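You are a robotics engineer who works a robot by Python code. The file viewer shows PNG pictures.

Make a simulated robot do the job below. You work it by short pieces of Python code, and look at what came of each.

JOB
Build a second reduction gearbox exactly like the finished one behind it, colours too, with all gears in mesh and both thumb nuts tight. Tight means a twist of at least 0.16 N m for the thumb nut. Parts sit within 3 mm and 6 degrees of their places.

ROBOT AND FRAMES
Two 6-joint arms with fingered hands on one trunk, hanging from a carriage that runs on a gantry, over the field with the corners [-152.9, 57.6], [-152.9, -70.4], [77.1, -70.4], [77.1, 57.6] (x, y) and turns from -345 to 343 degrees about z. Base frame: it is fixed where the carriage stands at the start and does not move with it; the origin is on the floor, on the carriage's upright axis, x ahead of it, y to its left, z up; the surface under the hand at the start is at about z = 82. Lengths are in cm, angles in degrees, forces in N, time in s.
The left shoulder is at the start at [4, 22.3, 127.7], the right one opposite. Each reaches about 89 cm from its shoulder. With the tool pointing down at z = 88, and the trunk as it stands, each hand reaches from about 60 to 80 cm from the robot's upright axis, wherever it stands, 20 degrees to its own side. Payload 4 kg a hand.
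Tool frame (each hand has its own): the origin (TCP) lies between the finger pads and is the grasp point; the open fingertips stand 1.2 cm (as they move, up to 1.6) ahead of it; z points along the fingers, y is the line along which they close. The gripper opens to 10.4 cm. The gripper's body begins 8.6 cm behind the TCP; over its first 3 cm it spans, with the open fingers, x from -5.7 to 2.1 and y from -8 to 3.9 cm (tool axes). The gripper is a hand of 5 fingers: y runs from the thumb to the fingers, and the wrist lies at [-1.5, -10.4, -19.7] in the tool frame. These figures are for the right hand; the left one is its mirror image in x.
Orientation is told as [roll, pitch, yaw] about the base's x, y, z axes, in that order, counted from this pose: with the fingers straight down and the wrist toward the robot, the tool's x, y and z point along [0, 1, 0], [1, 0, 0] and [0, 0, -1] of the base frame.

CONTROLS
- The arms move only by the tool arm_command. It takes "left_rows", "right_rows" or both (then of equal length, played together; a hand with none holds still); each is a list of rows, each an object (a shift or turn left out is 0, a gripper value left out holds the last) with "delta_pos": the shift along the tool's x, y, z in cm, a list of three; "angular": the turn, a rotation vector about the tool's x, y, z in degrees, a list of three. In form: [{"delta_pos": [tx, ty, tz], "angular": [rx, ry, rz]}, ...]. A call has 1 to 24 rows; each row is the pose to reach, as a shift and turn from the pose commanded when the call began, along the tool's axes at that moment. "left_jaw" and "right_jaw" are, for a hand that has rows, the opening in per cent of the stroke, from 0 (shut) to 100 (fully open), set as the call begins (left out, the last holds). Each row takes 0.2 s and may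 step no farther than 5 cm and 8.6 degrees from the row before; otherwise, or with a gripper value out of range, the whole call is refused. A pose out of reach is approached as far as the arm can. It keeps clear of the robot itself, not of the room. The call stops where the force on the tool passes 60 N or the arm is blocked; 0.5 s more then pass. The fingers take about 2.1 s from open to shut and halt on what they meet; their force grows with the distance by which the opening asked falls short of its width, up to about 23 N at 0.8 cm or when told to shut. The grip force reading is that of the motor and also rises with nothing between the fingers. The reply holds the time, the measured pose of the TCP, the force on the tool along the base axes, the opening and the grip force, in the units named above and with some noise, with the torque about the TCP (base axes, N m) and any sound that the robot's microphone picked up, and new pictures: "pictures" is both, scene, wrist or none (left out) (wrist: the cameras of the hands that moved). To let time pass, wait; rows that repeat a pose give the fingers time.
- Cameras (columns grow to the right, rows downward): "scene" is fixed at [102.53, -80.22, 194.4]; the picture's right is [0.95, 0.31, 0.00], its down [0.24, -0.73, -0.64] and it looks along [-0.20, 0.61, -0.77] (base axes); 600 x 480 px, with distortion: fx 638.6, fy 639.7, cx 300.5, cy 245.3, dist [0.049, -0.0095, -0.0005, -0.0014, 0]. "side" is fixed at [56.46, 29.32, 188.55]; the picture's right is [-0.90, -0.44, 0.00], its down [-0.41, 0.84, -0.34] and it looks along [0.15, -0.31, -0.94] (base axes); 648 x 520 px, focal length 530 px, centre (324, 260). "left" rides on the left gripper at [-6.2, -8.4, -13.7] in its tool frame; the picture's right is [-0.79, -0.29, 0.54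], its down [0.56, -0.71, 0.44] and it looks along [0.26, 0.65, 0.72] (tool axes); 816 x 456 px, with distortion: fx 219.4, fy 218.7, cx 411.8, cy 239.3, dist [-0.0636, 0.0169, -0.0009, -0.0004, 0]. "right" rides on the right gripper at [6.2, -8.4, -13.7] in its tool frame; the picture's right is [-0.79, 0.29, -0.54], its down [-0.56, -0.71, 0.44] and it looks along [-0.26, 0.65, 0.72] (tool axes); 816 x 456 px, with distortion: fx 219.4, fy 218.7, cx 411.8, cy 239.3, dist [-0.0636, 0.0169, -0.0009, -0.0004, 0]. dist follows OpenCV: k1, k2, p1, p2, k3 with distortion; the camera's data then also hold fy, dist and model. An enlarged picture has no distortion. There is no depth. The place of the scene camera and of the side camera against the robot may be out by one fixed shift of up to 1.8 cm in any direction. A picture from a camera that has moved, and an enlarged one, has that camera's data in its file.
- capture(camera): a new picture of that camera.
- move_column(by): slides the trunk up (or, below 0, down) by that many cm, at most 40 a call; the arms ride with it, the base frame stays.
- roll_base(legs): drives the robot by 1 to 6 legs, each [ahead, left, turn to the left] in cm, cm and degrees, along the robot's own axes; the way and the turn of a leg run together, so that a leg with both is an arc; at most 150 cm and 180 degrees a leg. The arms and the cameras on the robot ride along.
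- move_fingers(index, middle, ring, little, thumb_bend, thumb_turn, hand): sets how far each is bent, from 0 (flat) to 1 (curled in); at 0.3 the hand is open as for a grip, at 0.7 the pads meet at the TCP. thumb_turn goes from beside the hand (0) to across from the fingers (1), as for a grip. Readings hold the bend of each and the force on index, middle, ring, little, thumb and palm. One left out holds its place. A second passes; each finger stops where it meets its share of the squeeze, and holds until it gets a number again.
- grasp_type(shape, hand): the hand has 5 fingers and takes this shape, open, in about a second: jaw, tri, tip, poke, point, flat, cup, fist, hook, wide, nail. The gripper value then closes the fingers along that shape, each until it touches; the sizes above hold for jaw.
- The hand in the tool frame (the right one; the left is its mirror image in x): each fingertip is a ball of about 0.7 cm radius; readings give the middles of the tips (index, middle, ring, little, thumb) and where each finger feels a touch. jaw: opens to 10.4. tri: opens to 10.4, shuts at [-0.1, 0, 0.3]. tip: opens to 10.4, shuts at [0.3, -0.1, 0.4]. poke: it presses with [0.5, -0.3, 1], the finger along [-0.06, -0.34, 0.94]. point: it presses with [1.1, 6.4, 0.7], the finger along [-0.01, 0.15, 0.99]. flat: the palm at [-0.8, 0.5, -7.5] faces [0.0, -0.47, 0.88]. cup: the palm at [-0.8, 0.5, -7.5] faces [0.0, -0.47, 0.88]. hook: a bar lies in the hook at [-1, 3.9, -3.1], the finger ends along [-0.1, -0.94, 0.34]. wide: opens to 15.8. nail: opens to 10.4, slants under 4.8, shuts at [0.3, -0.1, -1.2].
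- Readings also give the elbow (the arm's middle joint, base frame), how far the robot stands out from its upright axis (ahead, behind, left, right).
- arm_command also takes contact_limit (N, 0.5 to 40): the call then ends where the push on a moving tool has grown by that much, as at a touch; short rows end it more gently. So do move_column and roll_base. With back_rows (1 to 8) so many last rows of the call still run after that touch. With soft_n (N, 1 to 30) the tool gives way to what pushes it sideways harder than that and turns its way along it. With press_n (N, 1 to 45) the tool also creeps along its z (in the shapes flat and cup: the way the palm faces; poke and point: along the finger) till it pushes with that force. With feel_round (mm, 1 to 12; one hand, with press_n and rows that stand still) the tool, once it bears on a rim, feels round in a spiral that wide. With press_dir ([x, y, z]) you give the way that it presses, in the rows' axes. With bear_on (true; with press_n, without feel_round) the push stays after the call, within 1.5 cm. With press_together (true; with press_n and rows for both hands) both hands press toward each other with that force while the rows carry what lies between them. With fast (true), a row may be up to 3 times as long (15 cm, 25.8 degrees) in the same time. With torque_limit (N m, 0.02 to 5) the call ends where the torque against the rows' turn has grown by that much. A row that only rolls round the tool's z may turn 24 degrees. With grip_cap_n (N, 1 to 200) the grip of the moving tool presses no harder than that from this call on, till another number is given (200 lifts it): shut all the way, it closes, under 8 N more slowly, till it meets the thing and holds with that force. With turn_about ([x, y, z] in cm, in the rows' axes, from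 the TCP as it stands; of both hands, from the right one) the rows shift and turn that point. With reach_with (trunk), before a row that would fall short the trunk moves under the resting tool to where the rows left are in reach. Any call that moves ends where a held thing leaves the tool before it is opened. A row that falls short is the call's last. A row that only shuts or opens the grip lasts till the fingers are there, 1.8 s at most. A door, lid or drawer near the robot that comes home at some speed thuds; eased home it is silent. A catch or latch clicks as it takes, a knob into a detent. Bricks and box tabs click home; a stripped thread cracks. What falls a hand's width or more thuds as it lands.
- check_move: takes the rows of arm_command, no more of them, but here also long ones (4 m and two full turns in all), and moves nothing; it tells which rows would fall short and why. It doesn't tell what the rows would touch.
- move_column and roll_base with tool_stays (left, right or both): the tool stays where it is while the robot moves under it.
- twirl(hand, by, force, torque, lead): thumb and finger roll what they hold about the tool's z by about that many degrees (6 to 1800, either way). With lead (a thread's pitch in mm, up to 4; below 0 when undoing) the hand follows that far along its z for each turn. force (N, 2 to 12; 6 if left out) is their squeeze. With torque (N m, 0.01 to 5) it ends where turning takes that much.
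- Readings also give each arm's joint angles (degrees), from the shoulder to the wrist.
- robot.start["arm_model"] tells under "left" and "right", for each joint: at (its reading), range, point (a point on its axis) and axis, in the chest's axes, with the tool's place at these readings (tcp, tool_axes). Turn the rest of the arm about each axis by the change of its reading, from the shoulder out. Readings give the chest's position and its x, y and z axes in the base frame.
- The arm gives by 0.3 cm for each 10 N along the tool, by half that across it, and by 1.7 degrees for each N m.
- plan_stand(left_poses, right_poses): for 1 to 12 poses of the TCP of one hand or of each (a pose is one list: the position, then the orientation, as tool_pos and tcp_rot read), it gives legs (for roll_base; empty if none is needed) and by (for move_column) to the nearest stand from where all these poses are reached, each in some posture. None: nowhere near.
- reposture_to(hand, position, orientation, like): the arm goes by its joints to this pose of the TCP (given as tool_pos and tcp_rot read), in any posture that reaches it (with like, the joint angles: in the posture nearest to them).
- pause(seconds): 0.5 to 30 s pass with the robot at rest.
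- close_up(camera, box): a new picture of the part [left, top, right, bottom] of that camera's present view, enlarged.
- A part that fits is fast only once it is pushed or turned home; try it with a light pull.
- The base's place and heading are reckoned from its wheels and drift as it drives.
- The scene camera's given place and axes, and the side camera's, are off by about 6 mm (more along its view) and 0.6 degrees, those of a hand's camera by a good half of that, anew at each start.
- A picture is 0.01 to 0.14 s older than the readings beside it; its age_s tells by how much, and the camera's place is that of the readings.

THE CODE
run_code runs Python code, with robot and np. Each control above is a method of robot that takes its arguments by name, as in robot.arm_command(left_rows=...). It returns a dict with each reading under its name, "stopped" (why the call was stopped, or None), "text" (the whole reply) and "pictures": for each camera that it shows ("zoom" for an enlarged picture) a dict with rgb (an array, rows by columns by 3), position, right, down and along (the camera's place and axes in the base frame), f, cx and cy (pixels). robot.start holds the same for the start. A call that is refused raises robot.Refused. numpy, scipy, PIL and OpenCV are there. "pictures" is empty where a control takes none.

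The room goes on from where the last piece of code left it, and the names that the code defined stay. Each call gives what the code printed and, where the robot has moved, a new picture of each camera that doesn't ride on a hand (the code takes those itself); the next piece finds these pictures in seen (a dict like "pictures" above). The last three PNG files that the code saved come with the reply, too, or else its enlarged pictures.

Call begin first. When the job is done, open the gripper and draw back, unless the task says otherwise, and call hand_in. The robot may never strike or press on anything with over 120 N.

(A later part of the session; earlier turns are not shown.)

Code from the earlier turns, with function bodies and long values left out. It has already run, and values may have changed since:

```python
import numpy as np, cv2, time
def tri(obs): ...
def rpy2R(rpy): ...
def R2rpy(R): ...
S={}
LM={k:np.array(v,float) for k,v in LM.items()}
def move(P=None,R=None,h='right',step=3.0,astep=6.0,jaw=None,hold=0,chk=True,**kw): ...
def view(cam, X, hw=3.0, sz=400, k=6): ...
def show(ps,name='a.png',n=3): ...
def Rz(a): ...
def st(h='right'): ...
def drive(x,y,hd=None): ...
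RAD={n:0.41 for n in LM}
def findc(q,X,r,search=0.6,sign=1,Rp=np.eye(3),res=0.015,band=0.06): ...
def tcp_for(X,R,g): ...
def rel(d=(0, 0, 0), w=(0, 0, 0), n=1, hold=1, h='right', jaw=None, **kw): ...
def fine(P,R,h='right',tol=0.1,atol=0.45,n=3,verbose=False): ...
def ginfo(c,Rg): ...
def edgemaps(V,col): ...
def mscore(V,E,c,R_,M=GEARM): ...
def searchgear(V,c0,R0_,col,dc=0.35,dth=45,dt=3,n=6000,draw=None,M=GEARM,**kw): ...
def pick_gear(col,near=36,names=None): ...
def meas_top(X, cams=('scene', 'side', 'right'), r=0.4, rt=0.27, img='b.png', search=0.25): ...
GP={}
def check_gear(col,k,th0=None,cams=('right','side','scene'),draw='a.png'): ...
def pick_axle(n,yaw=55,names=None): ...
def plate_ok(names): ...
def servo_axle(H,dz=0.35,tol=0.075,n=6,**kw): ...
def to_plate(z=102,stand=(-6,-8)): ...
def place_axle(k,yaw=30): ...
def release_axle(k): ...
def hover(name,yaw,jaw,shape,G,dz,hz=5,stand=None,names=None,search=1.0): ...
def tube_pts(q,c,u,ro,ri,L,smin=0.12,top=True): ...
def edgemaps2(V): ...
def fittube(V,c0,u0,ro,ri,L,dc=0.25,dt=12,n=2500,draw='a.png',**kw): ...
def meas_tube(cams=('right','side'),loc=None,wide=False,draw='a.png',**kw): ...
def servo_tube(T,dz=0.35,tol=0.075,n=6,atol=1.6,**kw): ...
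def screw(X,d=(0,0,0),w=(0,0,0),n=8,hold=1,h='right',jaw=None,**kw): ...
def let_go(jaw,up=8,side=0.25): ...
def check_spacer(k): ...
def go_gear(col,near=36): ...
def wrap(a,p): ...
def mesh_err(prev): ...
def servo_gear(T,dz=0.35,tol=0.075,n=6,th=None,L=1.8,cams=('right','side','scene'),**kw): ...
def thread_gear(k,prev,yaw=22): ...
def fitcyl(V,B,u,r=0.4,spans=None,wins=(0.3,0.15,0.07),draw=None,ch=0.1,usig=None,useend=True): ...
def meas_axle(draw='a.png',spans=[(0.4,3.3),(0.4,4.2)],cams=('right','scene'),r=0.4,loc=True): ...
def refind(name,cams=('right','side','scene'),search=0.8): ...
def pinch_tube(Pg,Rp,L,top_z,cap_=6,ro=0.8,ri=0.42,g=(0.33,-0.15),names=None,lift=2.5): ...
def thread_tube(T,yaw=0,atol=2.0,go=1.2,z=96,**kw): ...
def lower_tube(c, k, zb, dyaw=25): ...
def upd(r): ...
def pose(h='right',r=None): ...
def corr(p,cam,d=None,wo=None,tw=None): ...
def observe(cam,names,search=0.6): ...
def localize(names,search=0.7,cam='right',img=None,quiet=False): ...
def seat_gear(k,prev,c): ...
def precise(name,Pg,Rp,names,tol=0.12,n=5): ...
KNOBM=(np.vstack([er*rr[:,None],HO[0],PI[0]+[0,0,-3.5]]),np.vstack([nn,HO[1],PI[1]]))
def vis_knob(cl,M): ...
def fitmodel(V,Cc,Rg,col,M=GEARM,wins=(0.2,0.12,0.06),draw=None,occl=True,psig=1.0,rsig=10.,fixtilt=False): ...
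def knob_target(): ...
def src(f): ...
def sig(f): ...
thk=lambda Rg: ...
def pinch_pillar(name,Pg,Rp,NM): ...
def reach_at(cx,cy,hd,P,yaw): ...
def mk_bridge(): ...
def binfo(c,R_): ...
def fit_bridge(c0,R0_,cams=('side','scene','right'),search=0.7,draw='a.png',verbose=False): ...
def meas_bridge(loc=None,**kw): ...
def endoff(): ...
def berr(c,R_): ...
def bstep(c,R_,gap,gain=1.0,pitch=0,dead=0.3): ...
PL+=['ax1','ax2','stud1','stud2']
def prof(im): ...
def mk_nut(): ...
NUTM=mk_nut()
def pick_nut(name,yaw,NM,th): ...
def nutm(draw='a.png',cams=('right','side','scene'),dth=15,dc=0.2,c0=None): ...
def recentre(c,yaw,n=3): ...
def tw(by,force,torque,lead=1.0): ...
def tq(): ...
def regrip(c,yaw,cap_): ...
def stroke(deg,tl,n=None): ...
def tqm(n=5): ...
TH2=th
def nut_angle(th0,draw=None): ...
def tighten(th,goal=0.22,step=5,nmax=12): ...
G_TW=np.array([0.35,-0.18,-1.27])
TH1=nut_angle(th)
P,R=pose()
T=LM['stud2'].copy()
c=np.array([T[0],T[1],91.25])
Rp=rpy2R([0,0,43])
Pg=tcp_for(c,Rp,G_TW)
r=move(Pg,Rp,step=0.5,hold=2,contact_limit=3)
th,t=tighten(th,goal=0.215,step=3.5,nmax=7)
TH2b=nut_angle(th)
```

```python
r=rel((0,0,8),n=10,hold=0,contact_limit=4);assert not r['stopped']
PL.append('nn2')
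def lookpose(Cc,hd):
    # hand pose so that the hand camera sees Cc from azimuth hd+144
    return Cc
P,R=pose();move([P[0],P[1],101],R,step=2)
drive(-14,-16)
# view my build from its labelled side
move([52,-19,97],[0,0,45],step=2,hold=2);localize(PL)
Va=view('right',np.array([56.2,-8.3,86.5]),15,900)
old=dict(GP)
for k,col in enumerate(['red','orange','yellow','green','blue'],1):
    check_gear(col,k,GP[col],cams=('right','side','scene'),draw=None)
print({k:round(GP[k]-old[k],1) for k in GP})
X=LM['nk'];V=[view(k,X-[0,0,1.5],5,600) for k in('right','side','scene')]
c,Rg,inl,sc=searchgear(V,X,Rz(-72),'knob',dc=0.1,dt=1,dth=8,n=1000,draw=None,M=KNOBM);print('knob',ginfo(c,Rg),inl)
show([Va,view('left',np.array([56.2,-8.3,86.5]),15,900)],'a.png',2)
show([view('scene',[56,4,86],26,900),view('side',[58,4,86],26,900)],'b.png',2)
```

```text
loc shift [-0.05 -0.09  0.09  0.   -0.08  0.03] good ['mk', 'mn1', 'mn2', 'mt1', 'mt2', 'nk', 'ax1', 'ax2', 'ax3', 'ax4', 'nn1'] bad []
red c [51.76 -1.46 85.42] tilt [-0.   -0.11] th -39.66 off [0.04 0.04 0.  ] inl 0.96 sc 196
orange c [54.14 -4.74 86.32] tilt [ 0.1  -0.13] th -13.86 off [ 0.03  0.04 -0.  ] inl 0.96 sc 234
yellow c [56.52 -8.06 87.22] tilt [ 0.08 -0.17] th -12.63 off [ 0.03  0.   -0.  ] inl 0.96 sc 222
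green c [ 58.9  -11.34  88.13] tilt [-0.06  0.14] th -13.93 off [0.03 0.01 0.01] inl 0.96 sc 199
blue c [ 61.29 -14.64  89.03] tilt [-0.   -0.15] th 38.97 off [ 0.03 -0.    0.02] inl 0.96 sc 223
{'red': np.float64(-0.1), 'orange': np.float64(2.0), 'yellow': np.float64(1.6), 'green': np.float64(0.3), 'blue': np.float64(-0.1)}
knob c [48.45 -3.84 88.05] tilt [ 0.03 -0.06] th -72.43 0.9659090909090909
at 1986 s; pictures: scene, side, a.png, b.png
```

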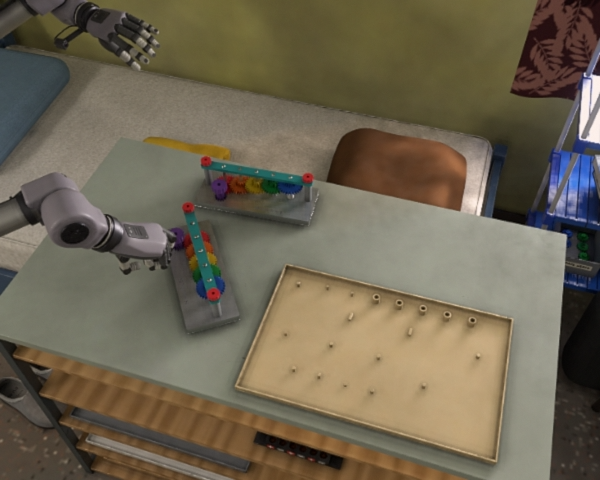

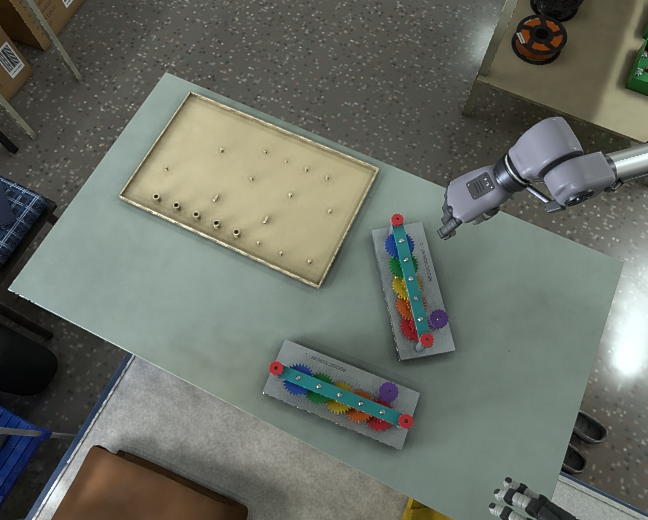

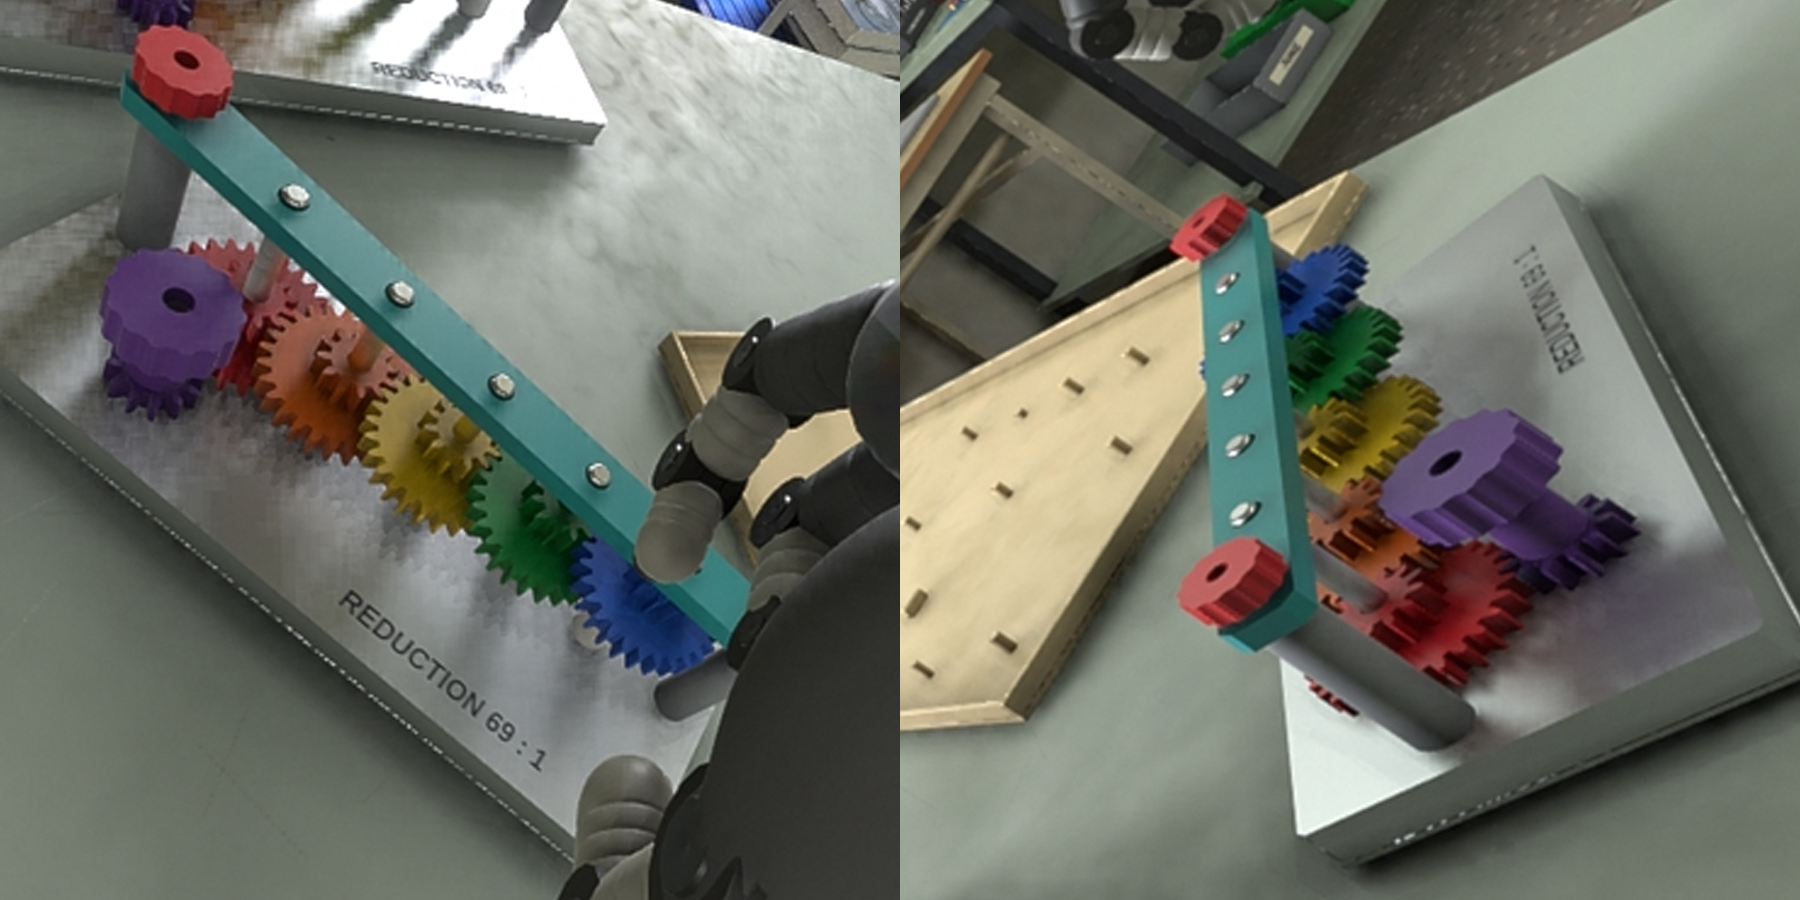

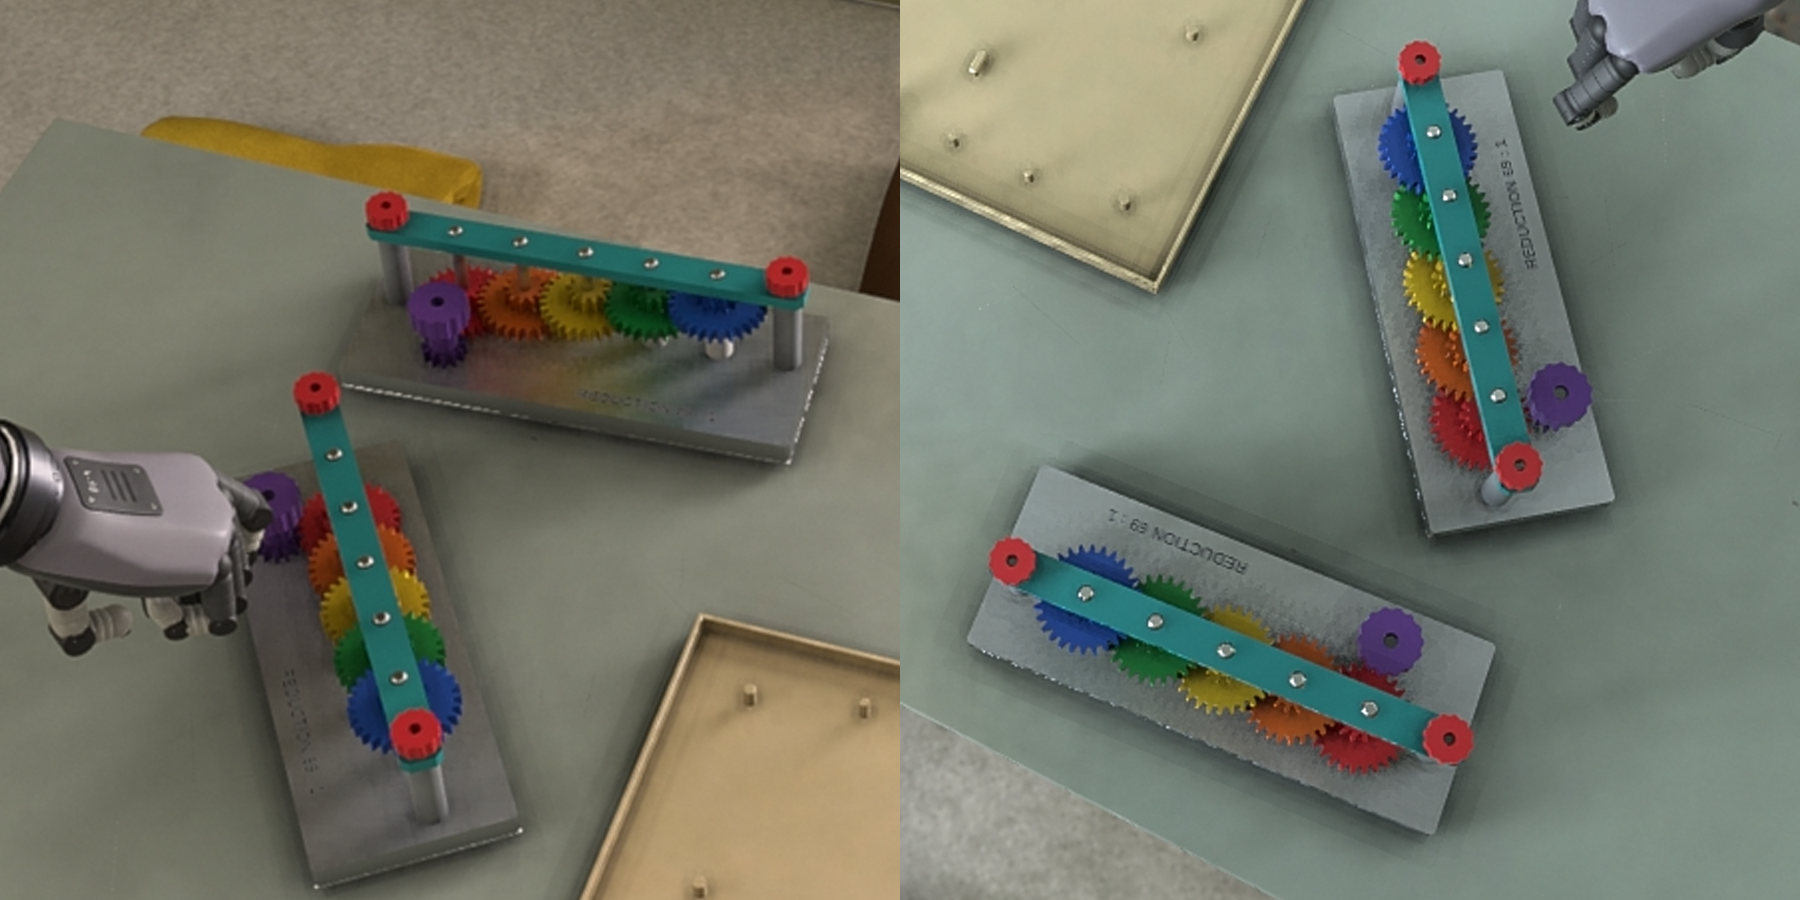

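```python
P,R=pose();move([P[0],P[1],108],R,step=2)
upd(robot.grasp_type(shape='jaw',hand='right'));rel(jaw=100,hold=4,grip_cap_n=200)
drive(-40,-20);st();st('left')
upd(robot.pause(seconds=3))
for n in('nn1','nn2','mn1','mn2','nk','mk'):
    ob=[]
    for cam in('side','scene'):
        q=view(cam,LM[n],1.6,400);f=findc(q,LM[n],RAD[n],0.3);ob.append((q,f['uv']))
    print(n,tri(ob))
for n,th0 in(('nn1',TH1),('nn2',TH2b)):
    V=[view(k,LM[n]-[0,0,0.4],2.5,600) for k in('side','scene')];c,Rg,inl,sc=searchgear(V,LM[n],Rz(th0),'red',dc=0.08,dt=1,dth=8,n=800,M=NUTM);print(n,ginfo(c,Rg),'last',round(th0,1))
show([view('scene',[56,4,86],26,900),view('side',[58,4,86],26,900)],'b.png',2)
```

```text
t 1992.0 P [ 26.17 -23.03 107.9 ] rpy [ 0.    0.1  45.08] F [-0.4, -1.2, 0.2] w 10.17 gf 0.1 ff [0.0, 0.0, 0.1, 0.0, 0.1, 0.0]
t 1992.0 P [  5.11  20.28 109.78] rpy [ 26.1  -41.2  -36.32] F [-0.2, -0.6, -0.1] w 10.37 gf 0.0 ff [0.0, 0.1, 0.1, 0.1, 0.1, 0.1]
nn1 (array([49.25,  1.95, 91.22]), [0.0, 0.0])
nn2 (array([ 63.75, -18.07,  91.23]), [0.0, 0.0])
mn1 (array([47.14, 16.9 , 91.28]), [0.0, 0.0])
mn2 (array([71.79, 18.7 , 91.28]), [0.01, 0.01])
nk (array([48.45, -3.83, 88.04]), [0.0, 0.0])
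mk (array([51.67, 13.16, 88.04]), [0.0, 0.0])
nn1 c [49.25  1.94 91.22] tilt [0.59 0.05] th -149.39 last -149.5
nn2 c [ 63.75 -18.07  91.23] tilt [0.91 0.14] th -113.58 last -113.8
at 1995 s; pictures: scene, side, b.png
```

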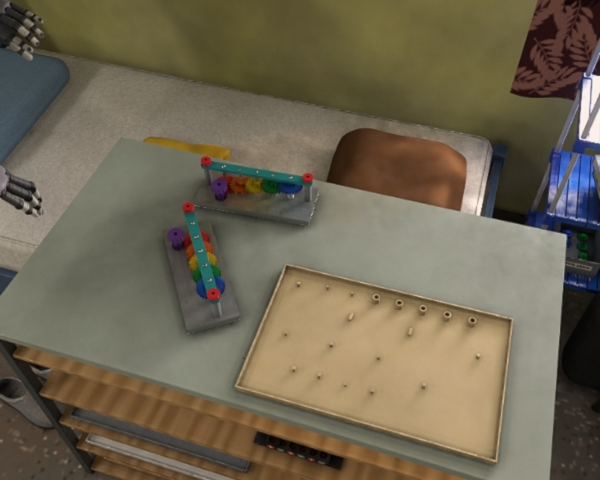

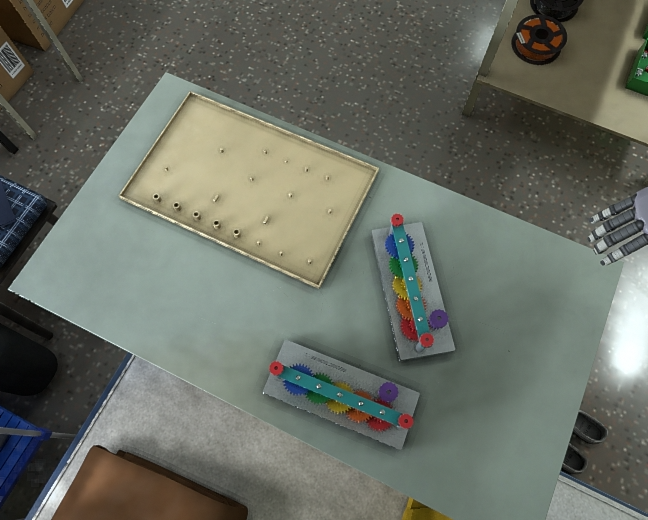

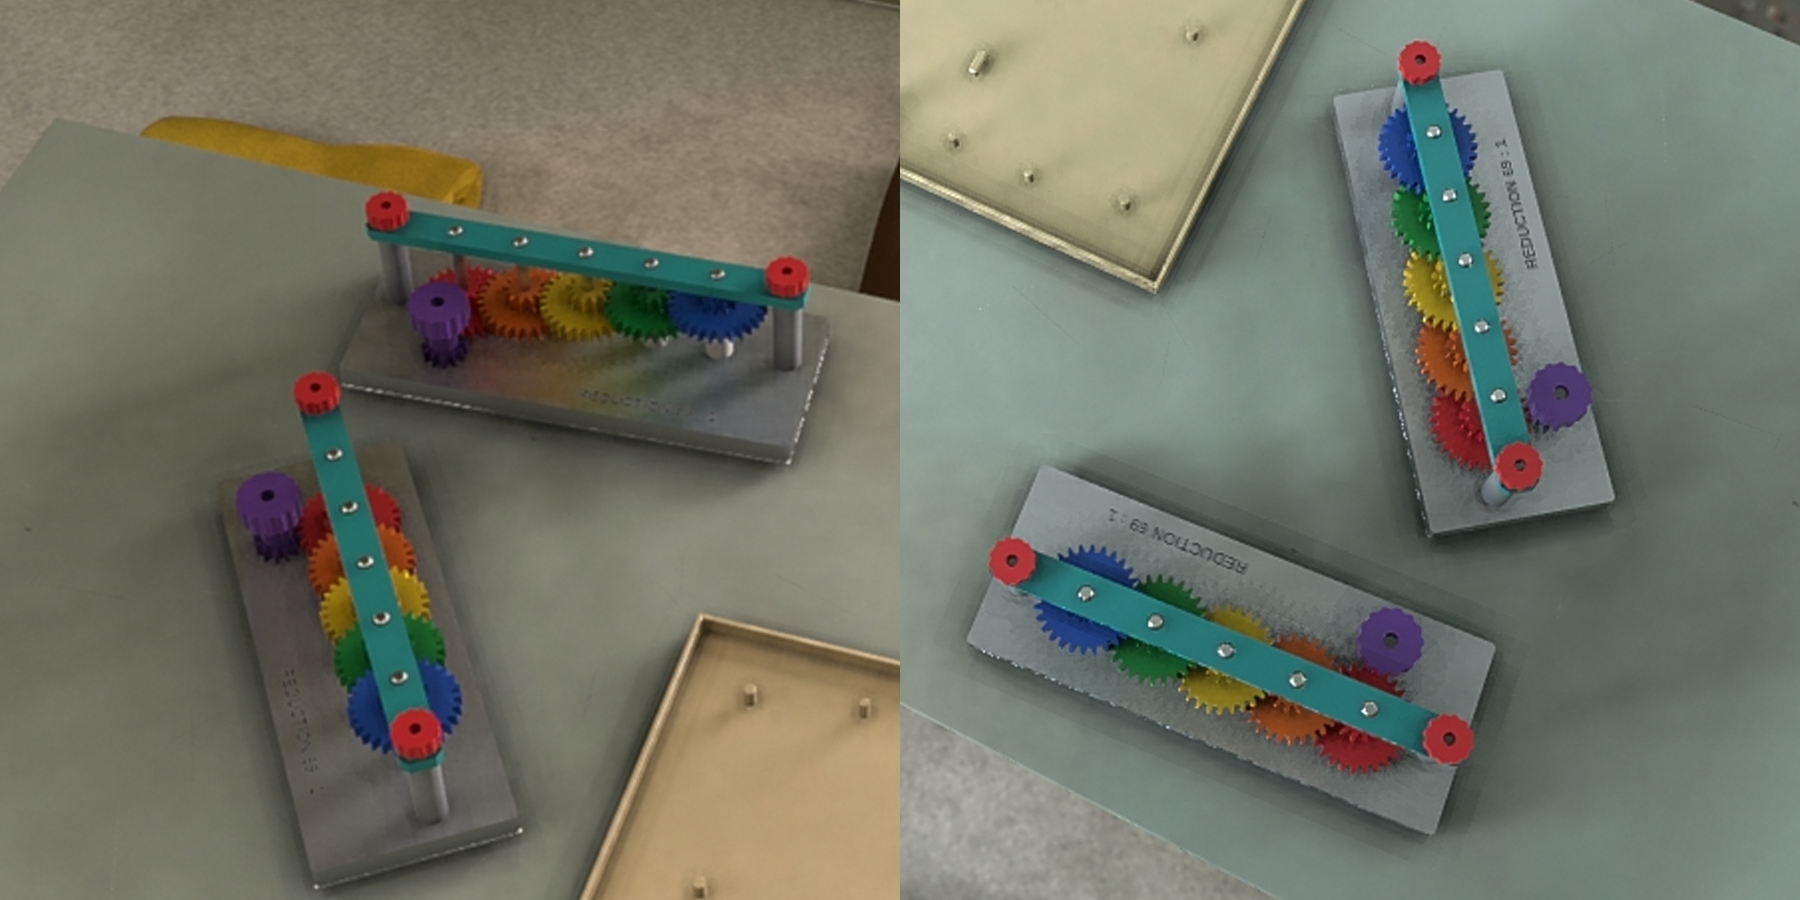

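Request:
hand_in()

```text
Handed in.
```

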